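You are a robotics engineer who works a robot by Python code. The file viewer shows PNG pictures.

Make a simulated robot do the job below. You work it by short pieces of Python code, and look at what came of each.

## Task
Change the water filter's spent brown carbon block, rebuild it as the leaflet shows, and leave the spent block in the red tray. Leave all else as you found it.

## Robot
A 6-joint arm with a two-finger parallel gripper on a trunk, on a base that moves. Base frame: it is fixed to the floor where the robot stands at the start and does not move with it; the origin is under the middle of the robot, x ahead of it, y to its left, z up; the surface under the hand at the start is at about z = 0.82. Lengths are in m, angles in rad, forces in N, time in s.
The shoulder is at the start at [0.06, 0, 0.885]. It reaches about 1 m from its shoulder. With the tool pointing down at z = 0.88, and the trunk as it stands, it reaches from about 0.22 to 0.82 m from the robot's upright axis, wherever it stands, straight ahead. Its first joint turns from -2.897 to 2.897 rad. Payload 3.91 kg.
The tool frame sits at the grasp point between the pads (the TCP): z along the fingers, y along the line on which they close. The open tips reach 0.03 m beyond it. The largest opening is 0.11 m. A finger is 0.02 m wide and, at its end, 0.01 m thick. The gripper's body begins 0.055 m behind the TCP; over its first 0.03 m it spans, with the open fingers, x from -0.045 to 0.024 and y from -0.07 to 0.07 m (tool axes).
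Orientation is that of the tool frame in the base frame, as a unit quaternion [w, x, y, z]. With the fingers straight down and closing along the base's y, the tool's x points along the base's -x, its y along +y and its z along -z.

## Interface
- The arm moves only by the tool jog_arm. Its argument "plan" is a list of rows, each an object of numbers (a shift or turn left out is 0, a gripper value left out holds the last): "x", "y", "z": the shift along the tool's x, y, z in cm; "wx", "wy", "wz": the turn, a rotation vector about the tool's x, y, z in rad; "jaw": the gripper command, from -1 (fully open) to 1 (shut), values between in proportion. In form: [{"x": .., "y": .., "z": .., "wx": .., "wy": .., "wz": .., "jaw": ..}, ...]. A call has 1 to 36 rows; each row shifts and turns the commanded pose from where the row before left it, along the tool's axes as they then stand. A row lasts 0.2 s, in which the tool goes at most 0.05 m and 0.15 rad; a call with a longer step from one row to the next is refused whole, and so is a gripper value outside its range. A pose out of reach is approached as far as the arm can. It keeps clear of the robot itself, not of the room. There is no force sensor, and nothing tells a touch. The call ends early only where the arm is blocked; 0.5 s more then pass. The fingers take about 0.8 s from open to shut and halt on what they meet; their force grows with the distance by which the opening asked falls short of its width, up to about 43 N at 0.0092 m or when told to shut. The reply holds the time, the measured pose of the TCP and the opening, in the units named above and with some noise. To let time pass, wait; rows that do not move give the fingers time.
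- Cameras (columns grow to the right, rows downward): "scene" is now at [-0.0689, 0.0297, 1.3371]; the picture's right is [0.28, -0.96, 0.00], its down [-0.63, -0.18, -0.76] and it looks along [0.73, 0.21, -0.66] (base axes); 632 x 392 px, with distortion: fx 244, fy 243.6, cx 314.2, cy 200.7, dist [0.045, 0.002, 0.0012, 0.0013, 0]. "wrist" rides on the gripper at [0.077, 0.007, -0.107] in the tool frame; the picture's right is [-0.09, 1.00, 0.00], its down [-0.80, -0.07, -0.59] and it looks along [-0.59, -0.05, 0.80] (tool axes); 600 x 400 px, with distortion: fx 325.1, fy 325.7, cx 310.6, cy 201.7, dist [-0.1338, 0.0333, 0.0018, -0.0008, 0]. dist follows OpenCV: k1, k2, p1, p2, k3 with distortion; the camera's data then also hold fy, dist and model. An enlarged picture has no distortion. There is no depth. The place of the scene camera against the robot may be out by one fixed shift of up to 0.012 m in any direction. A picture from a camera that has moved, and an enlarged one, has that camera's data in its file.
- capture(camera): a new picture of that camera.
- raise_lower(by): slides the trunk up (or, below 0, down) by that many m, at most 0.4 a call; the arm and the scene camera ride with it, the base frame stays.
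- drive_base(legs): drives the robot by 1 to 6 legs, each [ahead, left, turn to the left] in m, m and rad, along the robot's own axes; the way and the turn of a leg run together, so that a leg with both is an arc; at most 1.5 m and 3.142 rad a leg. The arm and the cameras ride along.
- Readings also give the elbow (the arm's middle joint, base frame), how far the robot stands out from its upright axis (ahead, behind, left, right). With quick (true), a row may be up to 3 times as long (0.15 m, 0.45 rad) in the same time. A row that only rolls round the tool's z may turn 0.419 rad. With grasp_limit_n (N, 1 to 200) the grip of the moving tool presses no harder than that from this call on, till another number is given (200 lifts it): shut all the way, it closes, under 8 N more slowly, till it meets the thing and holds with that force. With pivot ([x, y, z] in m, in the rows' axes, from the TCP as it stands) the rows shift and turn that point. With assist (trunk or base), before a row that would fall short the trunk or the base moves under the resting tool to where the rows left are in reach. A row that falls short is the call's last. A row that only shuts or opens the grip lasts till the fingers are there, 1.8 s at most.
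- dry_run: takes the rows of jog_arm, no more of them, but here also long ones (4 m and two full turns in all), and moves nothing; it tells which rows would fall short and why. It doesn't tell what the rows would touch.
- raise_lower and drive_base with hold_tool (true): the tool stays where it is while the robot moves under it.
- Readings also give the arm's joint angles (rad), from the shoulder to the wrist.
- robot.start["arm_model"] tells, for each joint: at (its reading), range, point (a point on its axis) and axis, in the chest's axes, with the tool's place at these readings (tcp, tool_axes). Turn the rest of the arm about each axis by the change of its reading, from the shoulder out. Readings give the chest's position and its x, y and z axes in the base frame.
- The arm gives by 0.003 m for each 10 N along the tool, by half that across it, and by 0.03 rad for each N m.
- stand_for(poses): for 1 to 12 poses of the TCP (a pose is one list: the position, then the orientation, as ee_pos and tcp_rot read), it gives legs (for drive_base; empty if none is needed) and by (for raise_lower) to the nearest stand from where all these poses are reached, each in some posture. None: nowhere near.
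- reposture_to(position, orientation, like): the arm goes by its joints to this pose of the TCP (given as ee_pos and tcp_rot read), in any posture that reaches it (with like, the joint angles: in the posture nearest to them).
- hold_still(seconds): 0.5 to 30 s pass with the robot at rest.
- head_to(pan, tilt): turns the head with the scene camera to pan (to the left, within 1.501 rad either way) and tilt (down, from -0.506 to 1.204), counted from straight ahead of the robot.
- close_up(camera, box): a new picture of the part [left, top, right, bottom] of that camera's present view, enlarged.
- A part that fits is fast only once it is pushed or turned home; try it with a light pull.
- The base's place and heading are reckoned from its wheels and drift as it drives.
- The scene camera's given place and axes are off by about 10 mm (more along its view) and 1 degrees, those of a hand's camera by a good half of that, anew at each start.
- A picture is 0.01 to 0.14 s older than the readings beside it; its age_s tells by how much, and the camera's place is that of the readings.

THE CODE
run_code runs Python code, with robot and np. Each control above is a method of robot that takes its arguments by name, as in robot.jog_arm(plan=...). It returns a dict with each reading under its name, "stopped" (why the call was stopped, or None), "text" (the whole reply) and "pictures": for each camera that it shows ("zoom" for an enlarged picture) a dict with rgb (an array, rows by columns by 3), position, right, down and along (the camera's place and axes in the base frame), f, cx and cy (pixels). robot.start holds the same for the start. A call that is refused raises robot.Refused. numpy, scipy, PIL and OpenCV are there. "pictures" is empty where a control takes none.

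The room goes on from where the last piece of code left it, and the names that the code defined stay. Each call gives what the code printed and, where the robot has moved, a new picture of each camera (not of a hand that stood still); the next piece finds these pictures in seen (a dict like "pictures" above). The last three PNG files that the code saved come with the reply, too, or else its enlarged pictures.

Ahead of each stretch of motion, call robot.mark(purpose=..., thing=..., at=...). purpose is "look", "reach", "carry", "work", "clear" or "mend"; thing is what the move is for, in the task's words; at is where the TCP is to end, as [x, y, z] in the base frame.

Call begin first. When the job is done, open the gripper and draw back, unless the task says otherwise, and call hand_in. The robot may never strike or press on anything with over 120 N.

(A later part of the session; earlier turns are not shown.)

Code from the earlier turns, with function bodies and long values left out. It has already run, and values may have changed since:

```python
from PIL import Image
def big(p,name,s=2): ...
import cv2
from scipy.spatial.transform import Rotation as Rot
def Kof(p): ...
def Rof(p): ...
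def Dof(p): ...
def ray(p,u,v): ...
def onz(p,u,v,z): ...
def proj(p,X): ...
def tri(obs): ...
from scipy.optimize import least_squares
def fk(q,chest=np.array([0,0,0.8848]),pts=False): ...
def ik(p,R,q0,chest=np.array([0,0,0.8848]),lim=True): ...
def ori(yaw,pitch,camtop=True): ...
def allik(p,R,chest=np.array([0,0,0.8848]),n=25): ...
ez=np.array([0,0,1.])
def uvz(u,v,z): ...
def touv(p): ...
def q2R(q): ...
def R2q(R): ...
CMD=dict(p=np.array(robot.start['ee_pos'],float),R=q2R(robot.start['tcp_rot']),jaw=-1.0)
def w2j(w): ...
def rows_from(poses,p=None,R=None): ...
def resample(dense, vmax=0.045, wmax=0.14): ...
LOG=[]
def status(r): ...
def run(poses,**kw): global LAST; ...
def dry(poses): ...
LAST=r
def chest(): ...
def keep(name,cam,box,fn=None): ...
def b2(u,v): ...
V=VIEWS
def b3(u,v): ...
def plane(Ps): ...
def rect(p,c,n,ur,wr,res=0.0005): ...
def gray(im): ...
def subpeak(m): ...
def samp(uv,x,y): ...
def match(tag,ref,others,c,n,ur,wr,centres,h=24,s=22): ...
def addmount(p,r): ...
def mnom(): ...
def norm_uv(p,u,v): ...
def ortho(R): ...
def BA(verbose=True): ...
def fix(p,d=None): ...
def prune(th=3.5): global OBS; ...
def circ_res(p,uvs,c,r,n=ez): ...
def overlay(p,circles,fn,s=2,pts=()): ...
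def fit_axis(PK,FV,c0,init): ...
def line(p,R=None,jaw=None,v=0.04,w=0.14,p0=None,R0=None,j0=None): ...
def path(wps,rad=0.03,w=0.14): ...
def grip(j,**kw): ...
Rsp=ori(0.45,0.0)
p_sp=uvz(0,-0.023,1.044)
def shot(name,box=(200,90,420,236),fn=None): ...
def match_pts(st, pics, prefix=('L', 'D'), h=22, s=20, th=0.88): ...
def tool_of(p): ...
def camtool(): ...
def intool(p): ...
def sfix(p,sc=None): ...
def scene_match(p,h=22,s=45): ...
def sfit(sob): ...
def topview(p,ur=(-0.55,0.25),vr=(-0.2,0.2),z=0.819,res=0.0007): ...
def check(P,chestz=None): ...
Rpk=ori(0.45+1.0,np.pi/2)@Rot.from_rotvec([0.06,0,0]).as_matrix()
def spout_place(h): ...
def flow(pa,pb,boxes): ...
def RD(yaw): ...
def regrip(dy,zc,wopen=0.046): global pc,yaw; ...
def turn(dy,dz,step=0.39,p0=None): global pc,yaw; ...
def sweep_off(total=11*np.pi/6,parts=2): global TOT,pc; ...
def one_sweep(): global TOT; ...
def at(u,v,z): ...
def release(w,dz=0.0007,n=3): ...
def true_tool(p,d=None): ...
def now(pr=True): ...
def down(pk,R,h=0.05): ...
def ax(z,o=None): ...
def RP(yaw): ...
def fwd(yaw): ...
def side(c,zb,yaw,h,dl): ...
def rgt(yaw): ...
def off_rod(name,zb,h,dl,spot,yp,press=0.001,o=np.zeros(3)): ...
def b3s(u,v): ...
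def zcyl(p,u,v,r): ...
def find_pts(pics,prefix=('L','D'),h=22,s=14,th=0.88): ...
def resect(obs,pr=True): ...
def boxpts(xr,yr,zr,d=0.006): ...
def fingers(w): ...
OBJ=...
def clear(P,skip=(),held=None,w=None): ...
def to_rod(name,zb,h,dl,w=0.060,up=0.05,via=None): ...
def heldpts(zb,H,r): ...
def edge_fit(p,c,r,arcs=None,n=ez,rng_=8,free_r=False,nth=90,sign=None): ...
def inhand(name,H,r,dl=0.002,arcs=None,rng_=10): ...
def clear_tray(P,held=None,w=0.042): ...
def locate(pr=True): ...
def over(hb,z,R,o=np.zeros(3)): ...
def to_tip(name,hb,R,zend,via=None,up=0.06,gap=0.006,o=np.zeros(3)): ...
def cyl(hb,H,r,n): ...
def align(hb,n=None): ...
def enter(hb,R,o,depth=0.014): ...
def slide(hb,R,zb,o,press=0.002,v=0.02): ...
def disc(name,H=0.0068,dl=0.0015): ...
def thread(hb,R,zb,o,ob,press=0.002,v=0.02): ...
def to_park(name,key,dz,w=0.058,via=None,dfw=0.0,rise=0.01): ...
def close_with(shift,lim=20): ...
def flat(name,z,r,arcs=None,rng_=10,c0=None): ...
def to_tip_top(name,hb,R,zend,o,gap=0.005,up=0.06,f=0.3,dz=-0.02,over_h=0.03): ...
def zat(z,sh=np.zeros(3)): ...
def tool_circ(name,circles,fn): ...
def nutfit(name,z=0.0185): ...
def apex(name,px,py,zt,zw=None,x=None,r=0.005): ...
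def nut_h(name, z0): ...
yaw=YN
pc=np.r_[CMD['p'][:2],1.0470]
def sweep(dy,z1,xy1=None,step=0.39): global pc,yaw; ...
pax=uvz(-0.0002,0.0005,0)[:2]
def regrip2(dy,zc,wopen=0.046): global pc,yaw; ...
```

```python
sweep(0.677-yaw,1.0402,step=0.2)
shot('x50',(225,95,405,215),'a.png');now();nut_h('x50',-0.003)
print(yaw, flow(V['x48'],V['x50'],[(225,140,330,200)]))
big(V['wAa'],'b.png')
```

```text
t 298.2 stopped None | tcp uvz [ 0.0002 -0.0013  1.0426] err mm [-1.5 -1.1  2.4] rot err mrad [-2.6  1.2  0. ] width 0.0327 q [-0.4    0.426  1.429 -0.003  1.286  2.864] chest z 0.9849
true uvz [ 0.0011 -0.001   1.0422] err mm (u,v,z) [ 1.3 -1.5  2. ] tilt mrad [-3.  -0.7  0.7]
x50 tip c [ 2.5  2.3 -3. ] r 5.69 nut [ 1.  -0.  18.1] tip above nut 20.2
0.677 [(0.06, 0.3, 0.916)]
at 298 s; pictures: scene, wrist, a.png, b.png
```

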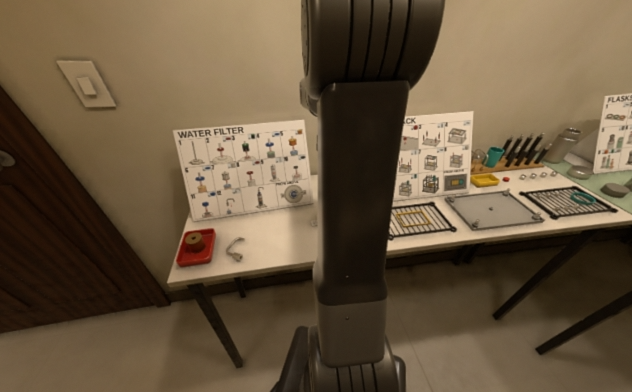

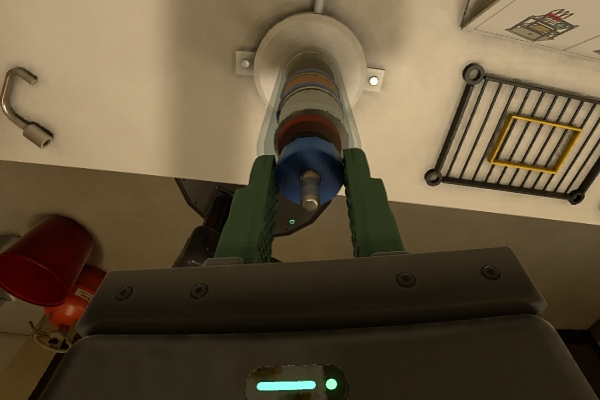

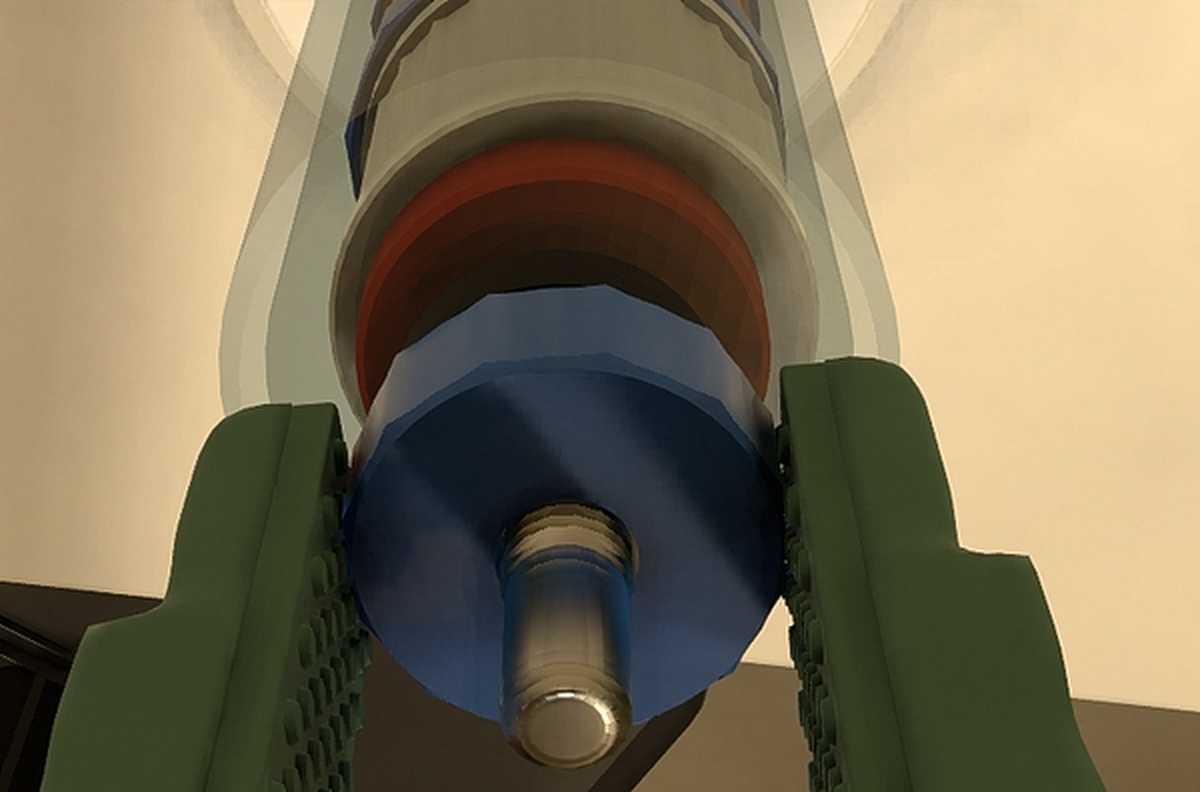

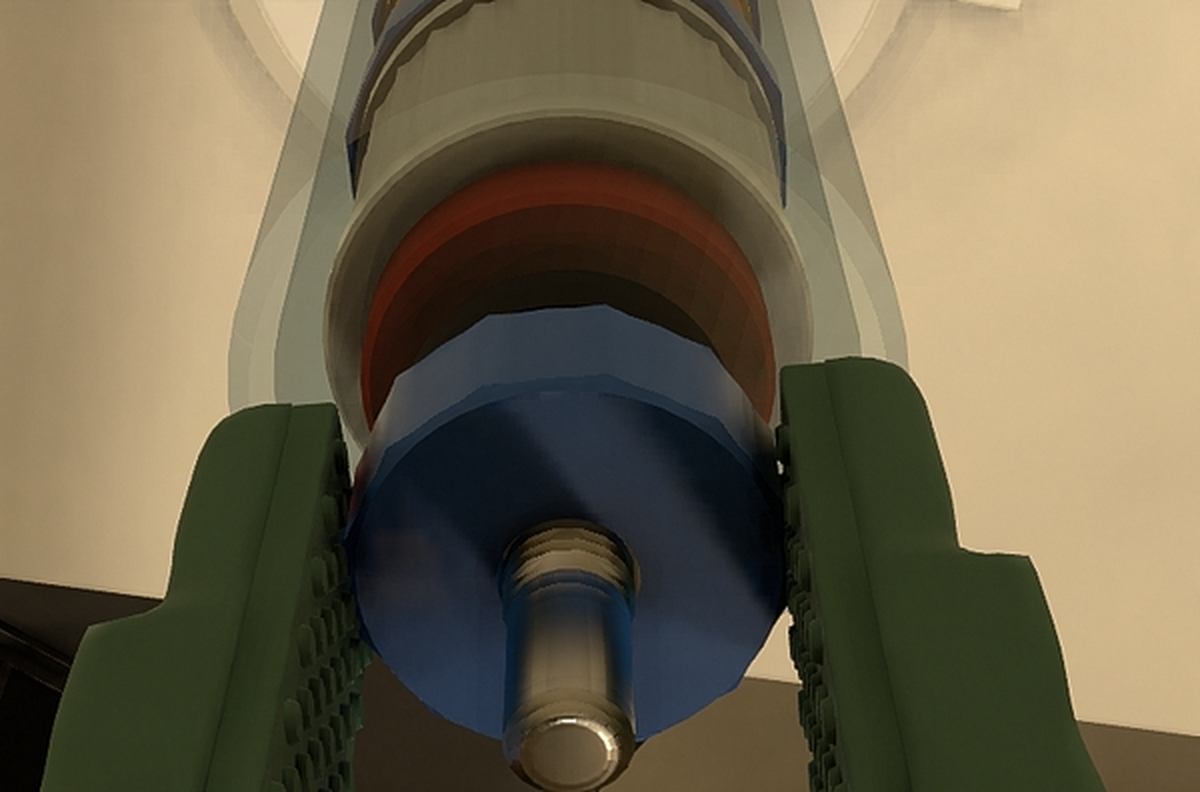

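```python
regrip2(5*np.pi/6,1.0415)
shot('x51',(225,95,405,215),'b.png')
def zerr(): return Rot.from_matrix(q2R(LAST['tcp_rot'])@CMD['R'].T).as_rotvec()[2]
for i in range(3):
    sweep(-0.4,CMD['p'][2]-0.0003,step=0.14)
    shot('x52',(225,95,405,215),'a.png')
    fl=flow(V['x51'],V['x52'],[(225,140,330,200)])
    print('yaw %.2f'%yaw,'lag %.3f'%zerr(),LAST['width'],fl)
    if zerr()>0.012 or fl[0] is None or abs(fl[0][0])>2 or LAST['width']>0.0333: break
```

```text
t 300.6 stopped None | tcp uvz [ 0.     -0.0016  1.0431] err mm [-1.8 -1.1  1.6] rot err mrad [-2.1  1.8  4.7] width 0.0458 q [-0.4    0.426  1.429 -0.002  1.286  0.241] chest z 0.9849
t 301.7 stopped None | tcp uvz [-0.0002 -0.002   1.0435] err mm [-2.3 -1.1  2. ] rot err mrad [-4.1  1.7  0.8] width 0.0325 q [-0.401  0.428  1.428 -0.003  1.29   0.248] chest z 0.9849
t 302.9 stopped None | tcp uvz [-0.0006 -0.0019  1.0434] err mm [-2.4 -0.7  2.2] rot err mrad [-6.2 -1.2 -0.1] width 0.0325 q [-0.401  0.426  1.429 -0.005  1.286  0.651] chest z 0.9849
yaw 2.89 lag -0.000 0.0325 [(-0.33, -0.03, 0.988)]
t 303.8 stopped None | tcp uvz [-0.0004 -0.      1.0412] err mm [-0.6 -0.1  0.3] rot err mrad [-3.8  1.3  1.2] width 0.0325 q [-0.401  0.428  1.428 -0.003  1.29   1.049] chest z 0.9849
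yaw 2.49 lag 0.001 0.0325 [(-0.01, 0.05, 0.954)]
t 304.7 stopped None | tcp uvz [-0.0004  0.0003  1.0411] err mm [-0.3  0.1  0.5] rot err mrad [-4.2  4.7  3.8] width 0.0325 q [-0.401  0.429  1.426 -0.003  1.292  1.447] chest z 0.9849
yaw 2.09 lag 0.004 0.0325 [(0.12, 0.21, 0.957)]
at 305 s; pictures: scene, wrist, b.png, a.png
```

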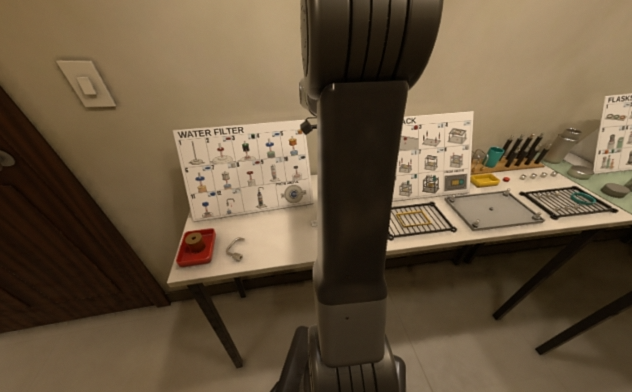

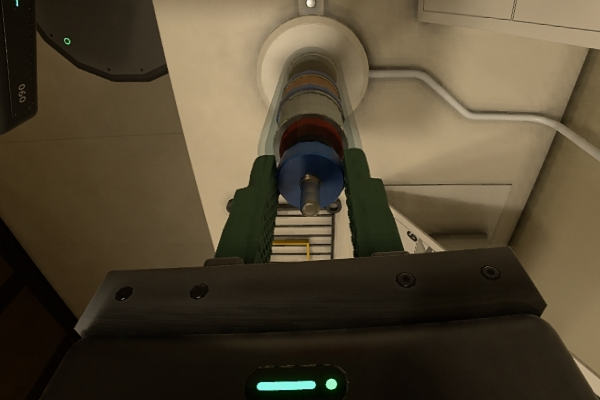

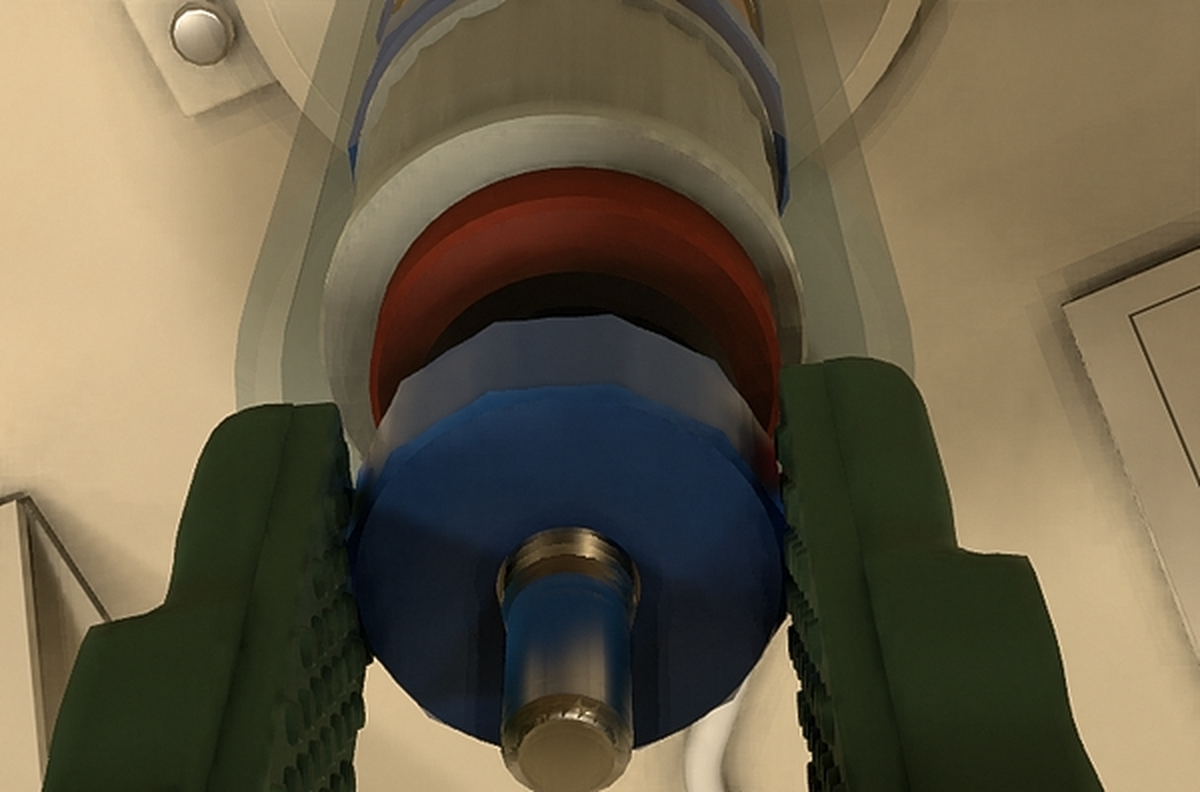

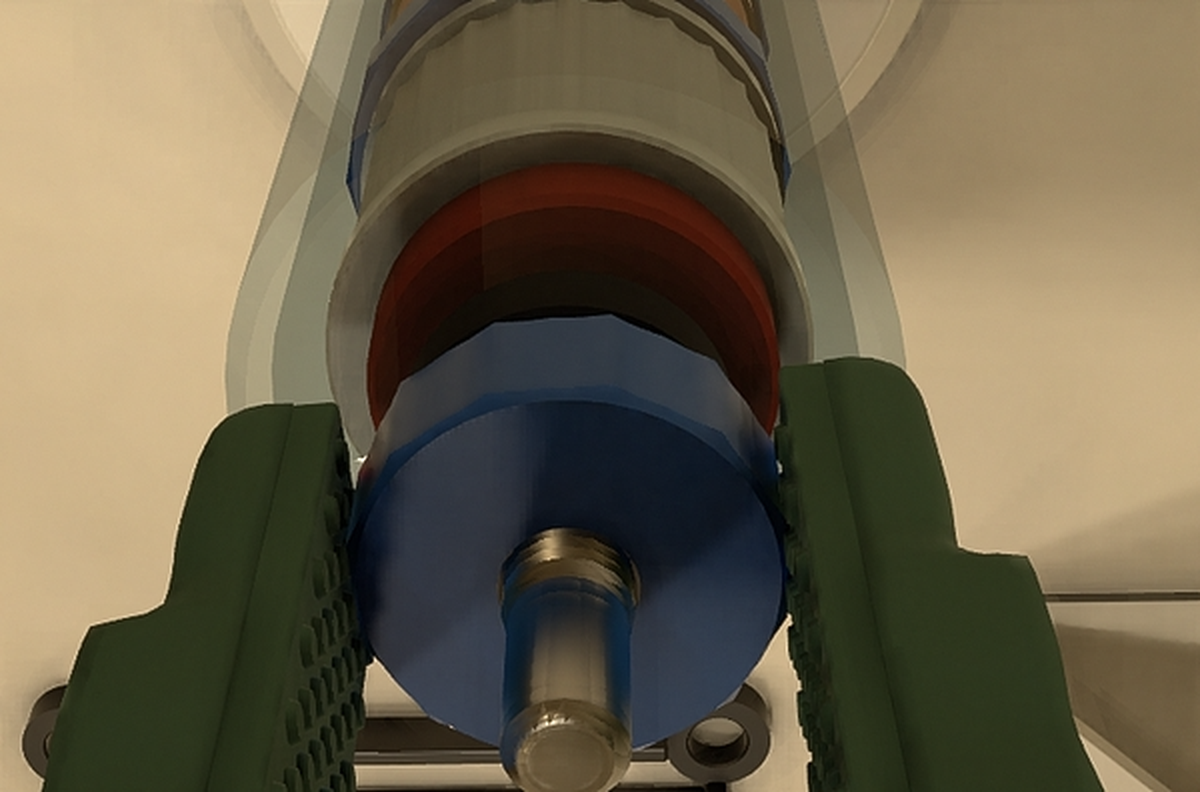

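```python
for i in range(3):
    sweep(-0.47,CMD['p'][2]-0.00015,step=0.14)
    shot('x53',(225,105,405,225),'a.png')
    shot('x52',(225,95,405,215))
    fl=flow(V['x51'],V['x52'],[(225,140,330,200)])
    print('yaw %.2f'%yaw,'lag %.3f'%zerr(),LAST['width'],fl)
    if zerr()>0.012 or fl[0] is None or abs(fl[0][0])>2 or LAST['width']>0.0333: break
```

```text
t 305.8 stopped None | tcp uvz [-0.0006  0.0008  1.0419] err mm [0.  0.5 1.4] rot err mrad [-3.   5.6 -1.8] width 0.0325 q [-0.401  0.429  1.424 -0.002  1.293  1.92 ] chest z 0.9849
yaw 1.62 lag -0.002 0.0325 [(0.28, 0.66, 0.955)]
t 306.9 stopped None | tcp uvz [-0.0002  0.001   1.0418] err mm [0.4 0.2 1.5] rot err mrad [2.3 3.9 7.1] width 0.0325 q [-0.398  0.429  1.424  0.003  1.29   2.377] chest z 0.9849
yaw 1.15 lag 0.007 0.0325 [(-1.79, 1.2, 0.909)]
t 307.9 stopped None | tcp uvz [ 0.0011 -0.0016  1.0426] err mm [-1.4 -2.1  2.5] rot err mrad [ 2.6 -1.2 19.9] width 0.0324 q [-0.398  0.426  1.429  0.002  1.283  2.831] chest z 0.9849
yaw 0.68 lag 0.020 0.0324 [(-2.88, -7.62, 0.952)]
at 308 s; pictures: scene, wrist, a.png
```

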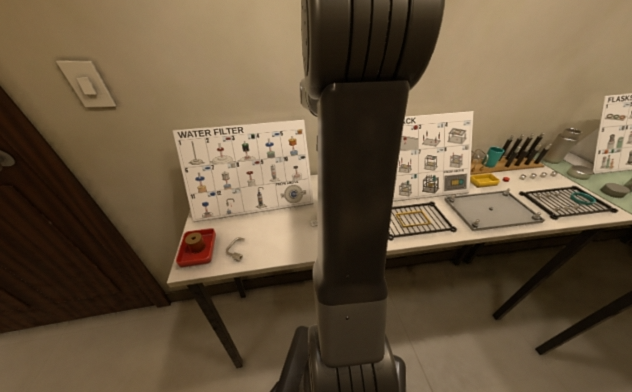

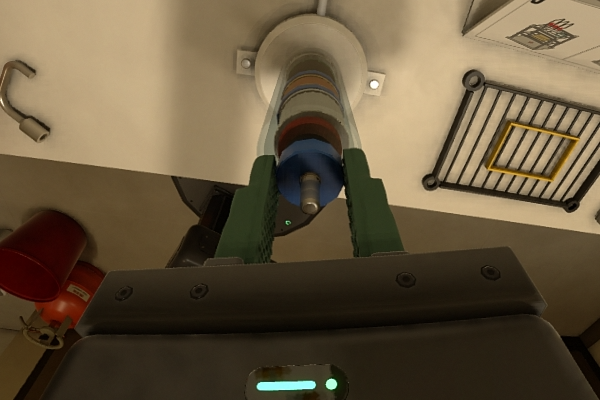

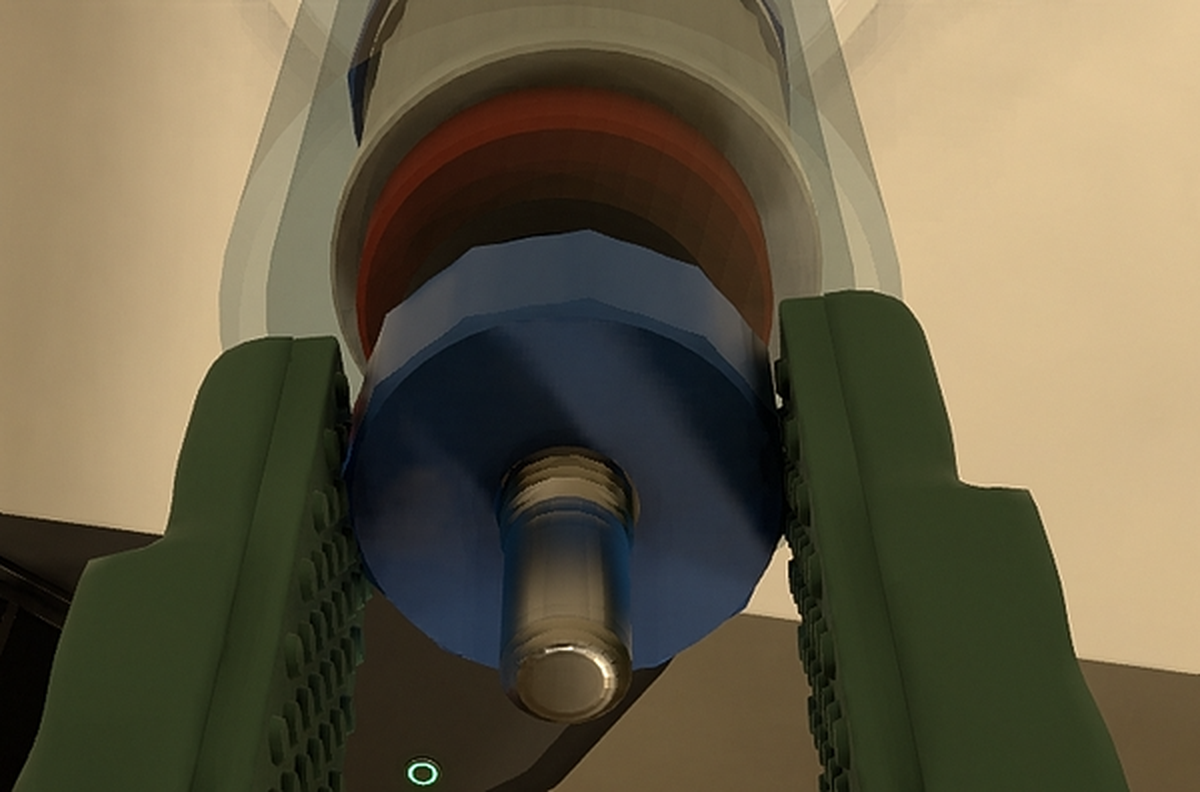

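```python
a=V['wAa']['rgb'][140:396,200:370];b=V['x52']['rgb'][137:393,200:370]
Image.fromarray(np.hstack([a,b])).resize((340*3,256*3),Image.LANCZOS).save('a.png')
print(flow(V['wAa'],V['x52'],[(255,335,315,374),(255,258,315,300),(260,150,330,200)]))
def vang(name,pts,z):
    q=intool(V[name]);t=q['position'];X=[]
    for px,py in pts:
        d=ray(q,(px+0.5)/2-0.5,(py+0.5)/2-0.5);X.append(t+d*(z-t[2])/d[2])
    X=np.array(X)[:,:2];k=np.arange(len(X))*np.pi/6
    f=lambda x:(X-x[:2]-x[3]*np.stack([np.cos(x[2]+k),np.sin(x[2]+k)],1)).ravel()
    s=least_squares(f,[0,0,-0.78,0.017],x_scale=[1e-3,1e-3,0.1,1e-3]);Rt=V[name]['tcp'][1]
    Y=np.arctan2(Rt[1,0],Rt[0,0]);print(name,s.x.round(4),np.abs(s.fun).max().round(5),'tool yaw %.3f'%Y,'flats face %.3f'%(Y-(s.x[2]+np.pi/4)))
vang('wAa',[(396,377),(486,315),(606,304),(711,348)],0.034)
vang('x53',[(385,315),(473,247),(590,230),(698,266)],0.034)
```

```text
[(-1.35, -3.18, 0.979), (-1.05, -3.11, 0.997), (-3.63, -3.57, 0.967)]
wAa [-0.0031 -0.0003 -0.7967  0.0176] 0.00011 tool yaw 0.711 flats face 0.722
x53 [-0.0025 -0.0003 -0.863   0.0175] 8e-05 tool yaw 0.705 flats face 0.782
at 308 s; pictures: a.png
```

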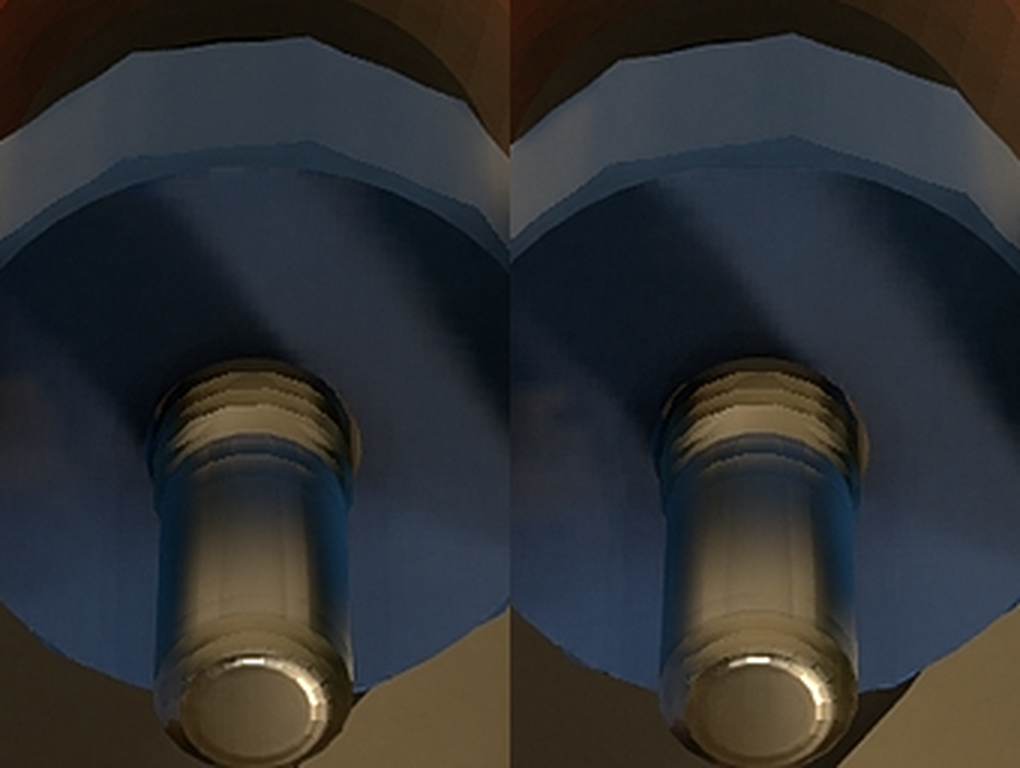

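```python
sweep(-0.11,CMD['p'][2],step=0.06)
shot('x54',(225,105,405,225),'a.png');print(zerr(),LAST['width'])
```

```text
t 308.8 stopped None | tcp uvz [ 0.0011 -0.0019  1.0426] err mm [-1.6 -2.2  2.5] rot err mrad [ 0.6 -1.9 17.9] width 0.0327 q [-0.398  0.426  1.429  0.     1.283  2.946] chest z 0.9849
0.01788512654954892 0.0327
at 309 s; pictures: scene, wrist, a.png
```

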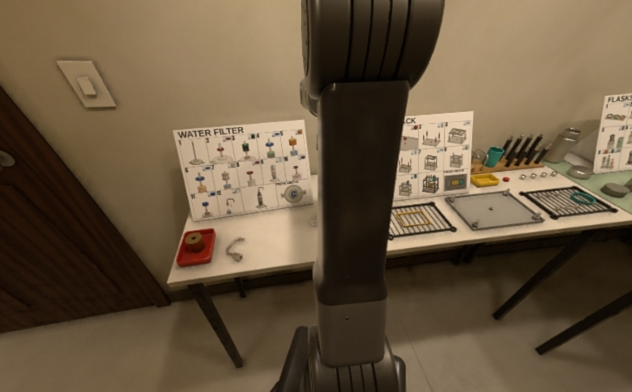

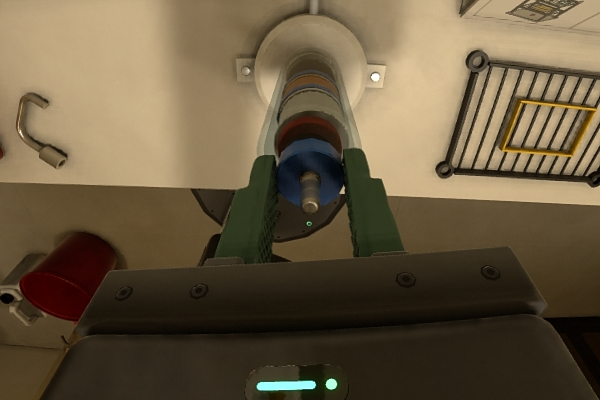

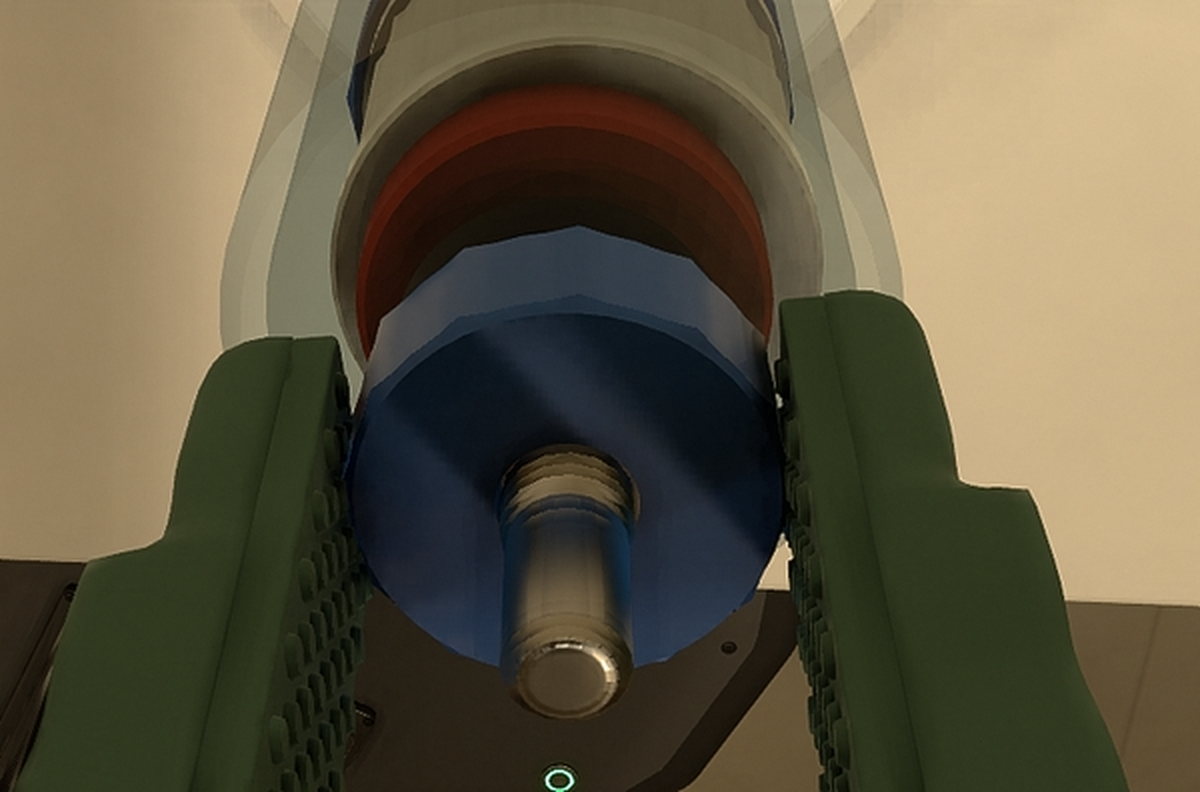

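```python
vang('x54',[(378,323),(462,249),(578,225),(690,257)],0.034)
print(flow(V['wAa'],shot('x55',(225,95,405,215)),[(255,335,315,374),(255,258,315,300)]))
for p_,R_,r in LOG[-12:]:
    print(r['time'],r['width'],'Y %.3f'%np.arctan2(R_[1,0],R_[0,0]),(Rot.from_matrix(q2R(r['tcp_rot'])@R_.T).as_rotvec()*1000).round(1))
```

```text
x54 [-0.0024 -0.0002 -0.9215  0.0177] 7e-05 tool yaw 0.593 flats face 0.729
[(-0.85, -5.07, 0.942), (-1.38, -4.43, 0.98)]
293.6 0.0327 Y 0.154 [-3.8 -2.3  2.2]
296.7 0.0327 Y 1.737 [-1.1 -4.3 -5. ]
298.2 0.0327 Y 0.677 [-2.6  1.2  0. ]
300.6 0.0458 Y -2.988 [-2.1  1.8  4.7]
301.7 0.0325 Y -2.988 [-4.1  1.7  0.8]
302.9 0.0325 Y 2.895 [-6.2 -1.2 -0.1]
303.8 0.0325 Y 2.495 [-3.8  1.3  1.2]
304.7 0.0325 Y 2.095 [-4.2  4.7  3.8]
305.8 0.0325 Y 1.625 [-3.   5.6 -1.8]
306.9 0.0325 Y 1.155 [2.3 3.9 7.1]
307.9 0.0324 Y 0.685 [ 2.6 -1.2 19.9]
308.8 0.0327 Y 0.575 [ 0.6 -1.9 17.9]
at 309 s; pictures: 569_zoom.png
```

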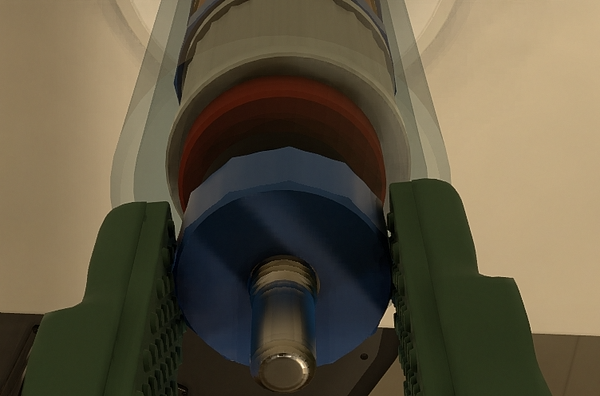

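```python
import matplotlib; matplotlib.use('Agg')
import matplotlib.pyplot as plt
plt.figure(figsize=(13,7))
def prof(name,x0):
    im=V[name]['rgb'].astype(float)[:,x0-3:x0+4].mean(1);return im
for nm,x0 in (('wAa',285),('x52',284),('x55',284)):
    pr=prof(nm,x0);g=np.gradient(pr[:,0]);gb=np.gradient(pr[:,2])
    def pk_(g,a,b):
        k=a+np.argmax(g[a:b]);return k+0.5*(g[k-1]-g[k+1])/(g[k-1]-2*g[k]+g[k+1])
    hole=pk_(g,250,262); 
    sh={'wAa':0,'x52':3.15,'x55':4.6}[nm]
    plt.subplot(2,1,1);plt.plot(np.arange(396)+sh,pr[:,0],'.-',label=nm);plt.xlim(250,300)
    plt.subplot(2,1,2);plt.plot(np.arange(396)+sh,pr[:,2],'.-',label=nm);plt.xlim(180,210)
    print(nm,hole)
plt.legend();plt.savefig('a.png')
```

```text
Traceback (most recent call last):
  File "code150", line 1, in <module>
    import matplotlib; matplotlib.use('Agg')
    ^^^^^^^^^^^^^^^^^
ModuleNotFoundError: No module named 'matplotlib'
at 309 s; pictures: none, as the robot has not moved
```

```python
def edges(name,x0,ch,a,b,th=2.0):
    pr=V[name]['rgb'].astype(float)[:,x0-3:x0+4].mean(1)[:,ch];g=np.gradient(pr);out=[]
    for k in range(a,b):
        if abs(g[k])>th and abs(g[k])>=abs(g[k-1]) and abs(g[k])>abs(g[k+1]):
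            out.append((round(k+0.5*(g[k-1]-g[k+1])/(g[k-1]-2*g[k]+g[k+1]),2),round(g[k],1)))
    return [(float(a),float(b)) for a,b in out]
for nm,x0 in (('wAa',285),('x52',284),('x55',284),('x50',284)):
    o=0 if nm!='x50' else -10
    print(nm,'face',edges(nm,x0,2,187+o,202+o,1.2));print('   hole/thread',edges(nm,x0,0,250+o,298+o,4));print('   tip',edges(nm,x0,0,350+o,394,8))
```

```text
wAa face [(187.96, -4.2), (191.36, -1.3)]
   hole/thread [(259.03, 14.6), (263.71, 19.6), (268.98, 13.3), (274.71, 19.3), (283.98, -28.7), (288.18, -10.5), (290.94, 19.4), (293.35, -9.0)]
   tip [(356.96, -32.6), (358.98, 93.1), (361.15, -82.6), (391.84, -15.9)]
x52 face [(191.11, -1.6), (192.99, 1.9)]
   hole/thread [(255.88, 17.9), (260.48, 18.3), (266.04, 15.2), (271.8, 24.8), (274.07, -4.6), (280.8, -29.7), (284.92, -10.0), (287.78, 18.9), (290.35, -8.3)]
   tip [(355.68, 83.9), (357.76, -76.3), (388.61, -12.2), (393.41, -9.6)]
x55 face [(189.56, -11.5), (191.5, 1.4), (194.3, 1.3)]
   hole/thread [(254.59, 11.9), (258.92, 20.4), (264.38, 11.6), (270.04, 17.2), (279.37, -20.4), (283.15, -11.0), (286.55, 11.6), (289.24, -7.0)]
   tip [(352.4, -31.0), (354.73, 34.9), (356.86, -37.0), (387.34, -10.1), (391.7, -9.9)]
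x50 face [(177.62, -4.9), (183.57, -1.9), (185.79, 1.6), (189.17, 1.4)]
   hole/thread [(248.93, 7.1), (251.8, 24.6), (257.19, 29.6), (262.67, 19.4), (271.86, -33.6), (276.1, -11.9), (278.96, 20.5), (281.39, -9.4)]
   tip [(344.05, -45.1), (346.05, 99.4), (348.24, -77.4), (379.09, -19.0), (383.37, -13.6)]
at 309 s; pictures: none, as the robot has not moved
```

```python
robot.mark(purpose='clear',thing='blue nut',at=(CMD['p']+ez*0.002).tolist())
release(0.048,0.002)
shot('x56',(225,105,405,225))
OBJ['nut2']=(0,0,0.0175,1.0245)
for k in ('w3a','w4a','w5a','w6a','w7a','w8a','wVs','x36s'): print(k,V[k]['f'],V[k]['cx'],V[k]['cy'],touv(V[k]['cmd'][0]),touv(V[k]['tcp'][0]),V[k]['width'])
big(V['w4a'],'a.png');big(V['w7a'],'b.png');big(V['w8a'],'c.png')
print(Rpk,Rsp,touv(p_sp))
```

```text
t 309.4 stopped None | tcp uvz [-0.0008  0.      1.044 ] err mm [-0.7  0.3  1.9] rot err mrad [ 0.6 -1.9  5.2] width 0.0473 q [-0.4    0.424  1.428  0.     1.288  2.962] chest z 0.9849
w3a 996.9 285.4 320.3 [ 0.0001 -0.0226  1.044 ] [-0.0005 -0.0238  1.0452] 0.0359
w4a 996.9 285.4 320.3 [ 0.0001 -0.0226  1.044 ] [-0.0006 -0.0242  1.0448] 0.0171
w5a 996.9 285.4 320.3 [ 0.0001 -0.0226  1.056 ] [ 0.0001 -0.0232  1.0561] 0.0171
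w6a 632.7 173.3 338.9 [-0.3091 -0.1034  0.8565] [-0.3084 -0.1046  0.8588] 0.0171
w7a 632.7 173.3 338.9 [-0.3091 -0.1034  0.8505] [-0.3092 -0.104   0.8521] 0.0171
w8a 632.7 173.3 338.9 [-0.3091 -0.1034  0.851 ] [-0.3094 -0.1039  0.8523] 0.0297
wVs 894.8 -132.8 226.2 [-0.245  -0.1098  0.8492] [-0.245  -0.1102  0.8508] 0.0398
x36s 842.7 -164.9 232.6 [-0.2449 -0.109   0.8495] [-0.2456 -0.1114  0.8505] 0.0269
[[ 0.1205  0.9909 -0.0595]
 [ 0.9927 -0.1203  0.0072]
 [ 0.     -0.06   -0.9982]] [[ 0.      0.435   0.9004]
 [ 0.     -0.9004  0.435 ]
 [ 1.      0.     -0.    ]] [ 0.0001 -0.0226  1.044 ]
at 309 s; pictures: scene, wrist, a.png, b.png, c.png
```

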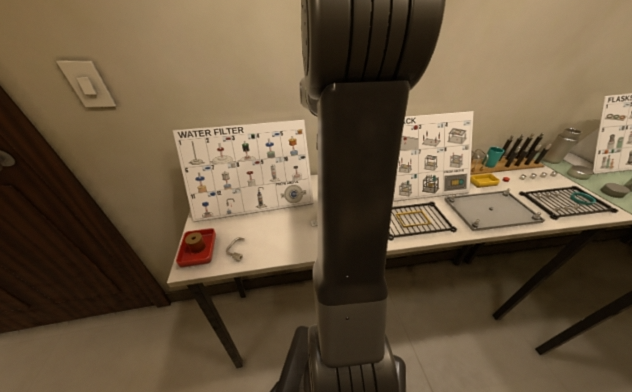

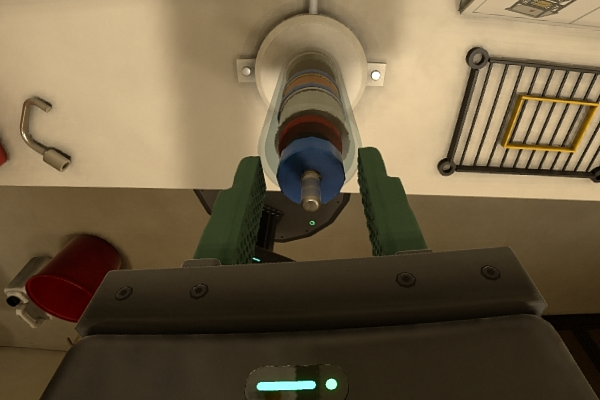

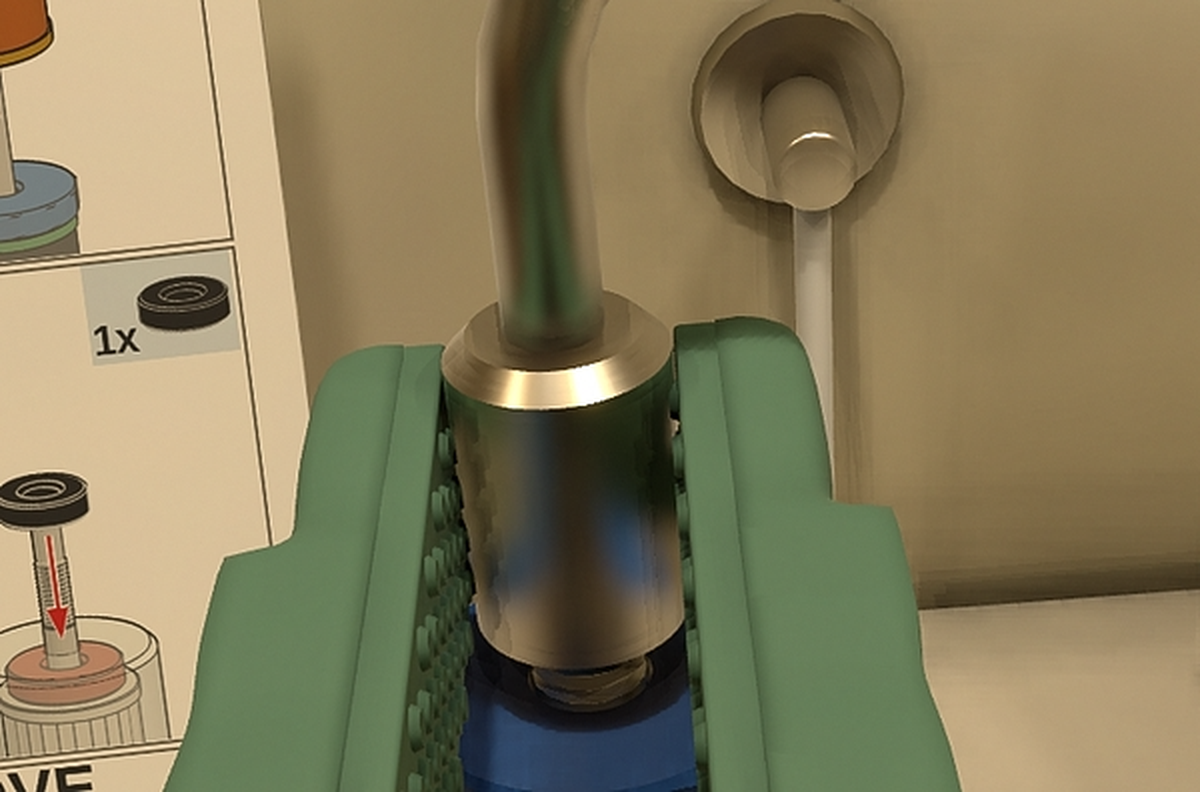

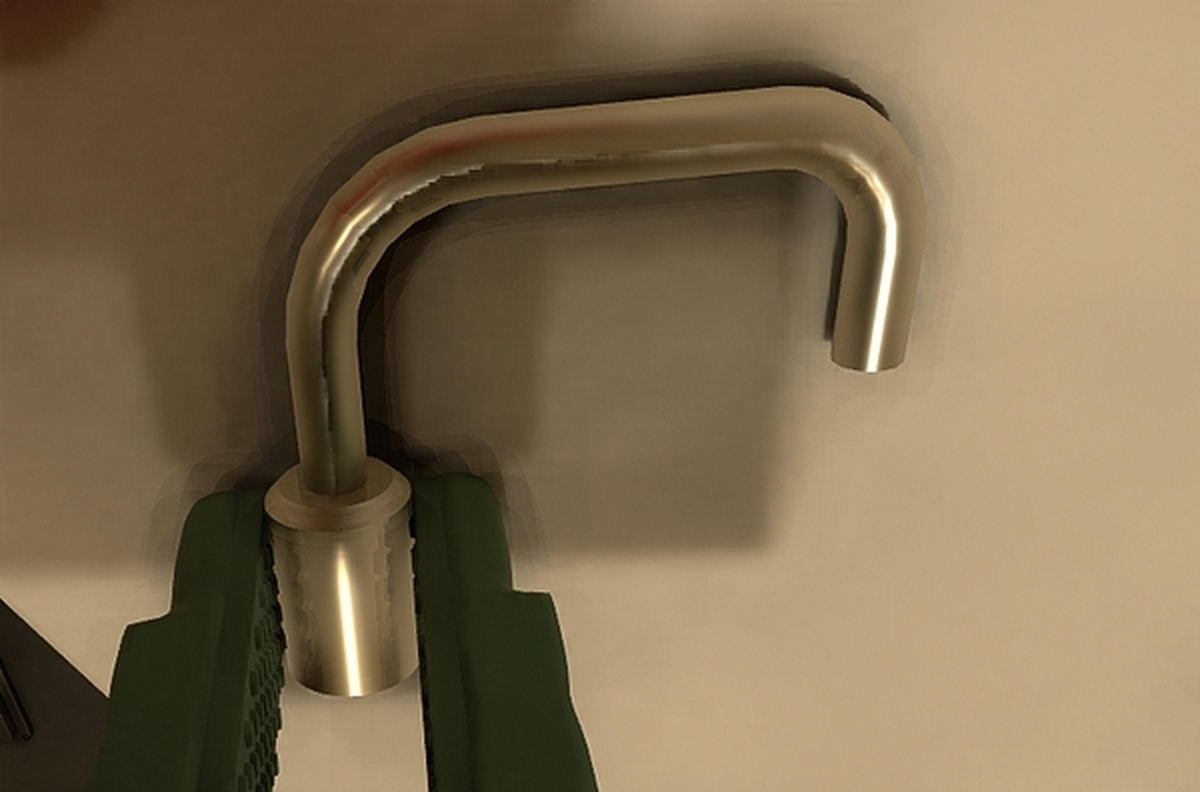

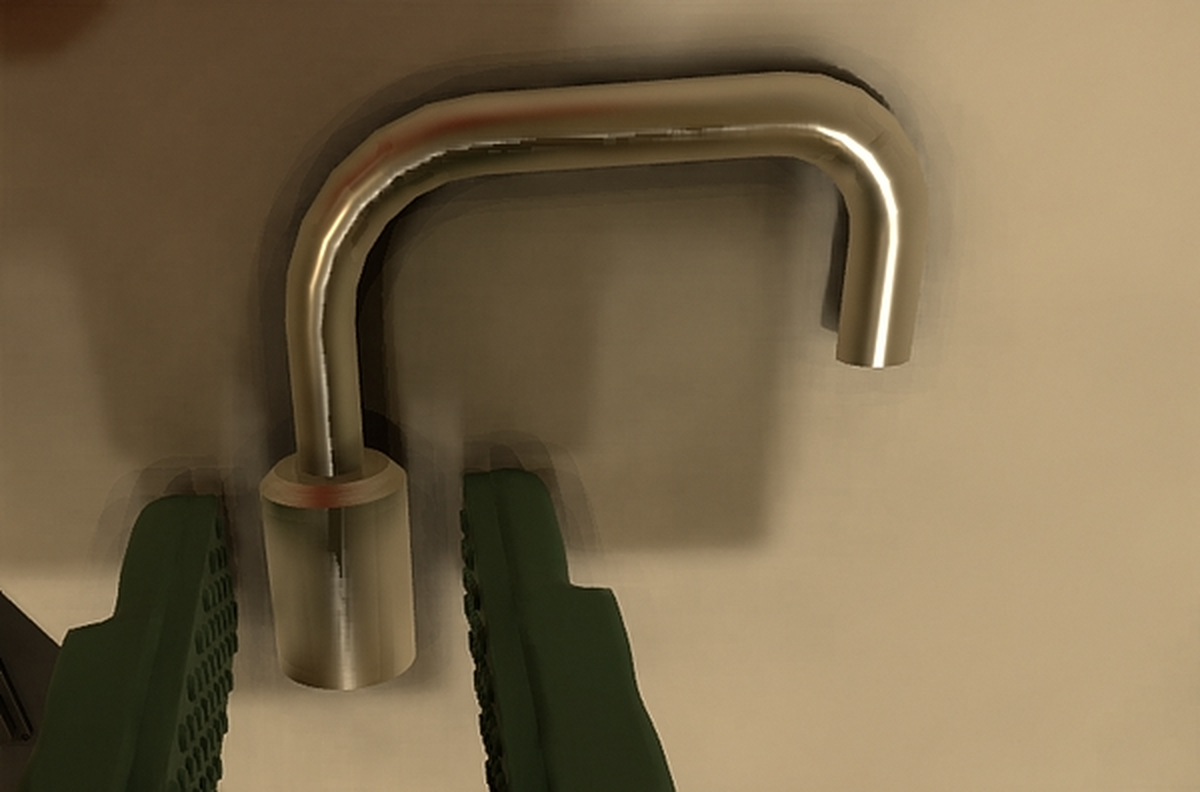

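```python
# spout frame: x = sleeve axis (up), y = toward the outlet, z = x cross y ; origin at the sleeve's mouth
SH0=np.array([0.024,0.0045,0.070,0.062,0.047,0.0,0.0])  # L1, rt, H, W, He, slope of run, lean of outlet
def sp_contour(p,T,sh,parts):
    R_,t=T;L1,rt_,H,W,He,sl,ln=sh;cam=R_.T@(np.array(p['position'])-t);out=[]
    def cylsil(A,B,r,n,sides=(1,-1)):
        A=np.array(A,float);B=np.array(B,float);a=(B-A)/np.linalg.norm(B-A);v=cam-A;v=v-a*(v@a);d=np.linalg.norm(v);v/=d;w=np.cross(a,v)
        for s in sides:
            o=r*(r/d*v+s*np.sqrt(1-(r/d)**2)*w)
            for f in np.linspace(0,1,n): out.append((A+(B-A)*f+o,a))
    def circ(C,a,r,half,n=14,span=1.25):
        C=np.array(C,float);a=np.array(a,float);v=cam-C;v=v-a*(v@a);v/=np.linalg.norm(v);w=np.cross(a,v)
        for th in np.linspace(-span,span,n):
            out.append((C+r*half*(np.cos(th)*v+np.sin(th)*w),-np.sin(th)*v+np.cos(th)*w))
    if 'sleeve' in parts: cylsil([0.002,0,0],[L1-0.002,0,0],0.009,8)
    if 'mouth' in parts: circ([0,0,0],[1,0,0],0.009,1)
    if 'mouthfar' in parts: circ([0,0,0],[1,0,0],0.009,-1)
    if 'shoulder' in parts: circ([L1,0,0],[1,0,0],0.009,1,10,0.9)
    if 'riser' in parts: cylsil([L1+0.010,0,0],[L1+0.022,0,0],rt_,7)
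    if 'run' in parts: cylsil([H+sl*(0.024-0.035),0.024,0],[H+sl*(0.046-0.035),0.046,0],rt_,9)
    if 'run1' in parts: cylsil([H+sl*(0.022-0.035),0.022,0],[H+sl*(0.032-0.035),0.032,0],rt_,5)
    if 'out' in parts:
        d=np.array([np.cos(ln),-np.sin(ln),0]);E=np.array([He,W,0]);cylsil(E+d*0.0015,E+d*0.010,rt_,5);circ(E,d,rt_,1,7,0.9)
    X=np.array([o[0] for o in out])@R_.T+t;Tn=np.array([o[1] for o in out])@R_.T
    q=proj(p,X);tt=proj(p,X+Tn*1e-4)-q;tt/=np.linalg.norm(tt,axis=1)[:,None]
    return q,np.stack([tt[:,1],-tt[:,0]],1)
def sp_draw(p,T,sh,parts,fn,s=2,crop=None):
    im=np.array(Image.fromarray(p['rgb']).resize((p['rgb'].shape[1]*s,p['rgb'].shape[0]*s),Image.LANCZOS))
    for q in (sp_contour(p,T,sh,parts)[0]+0.5)*s-0.5: cv2.circle(im,(int(round(q[0])),int(round(q[1]))),2 if s<3 else 1,(0,255,255),-1)
    if crop: im=im[crop[1]:crop[3],crop[0]:crop[2]]
    Image.fromarray(im).save(fn)
T0=(np.eye(3),np.array([-0.0138,0,0.024]))
ALL=('sleeve','mouth','shoulder','riser','run','out')
q7=intool(V['w7a'])
def back(q,px,py,z=0.024):
    d=ray(q,(px+0.5)/2-0.5,(py+0.5)/2-0.5);t=q['position'];return (t+d*(z-t[2])/d[2]-T0[1]).round(4)
for pp in ((333,470),(324,320),(480,157),(780,128),(886,230),(869,357),(338,497),(352,660)): print(pp,back(q7,*pp))
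sp_draw(q7,T0,SH0,ALL,'a.png');sp_draw(intool(V['w4a']),T0,SH0,('sleeve','mouth','shoulder','riser'),'b.png')
```

```text
(333, 470) [ 0.0284 -0.0002 -0.    ]
(324, 320) [ 0.047   0.0006 -0.    ]
(480, 157) [ 0.0629  0.0185 -0.    ]
(780, 128) [ 0.0629  0.0492 -0.    ]
(886, 230) [ 0.0514  0.0616 -0.    ]
(869, 357) [ 0.0371  0.062  -0.    ]
(338, 497) [ 0.0247  0.     -0.    ]
(352, 660) [ 0.0001 -0.0005 -0.    ]
at 309 s; pictures: a.png, b.png
```

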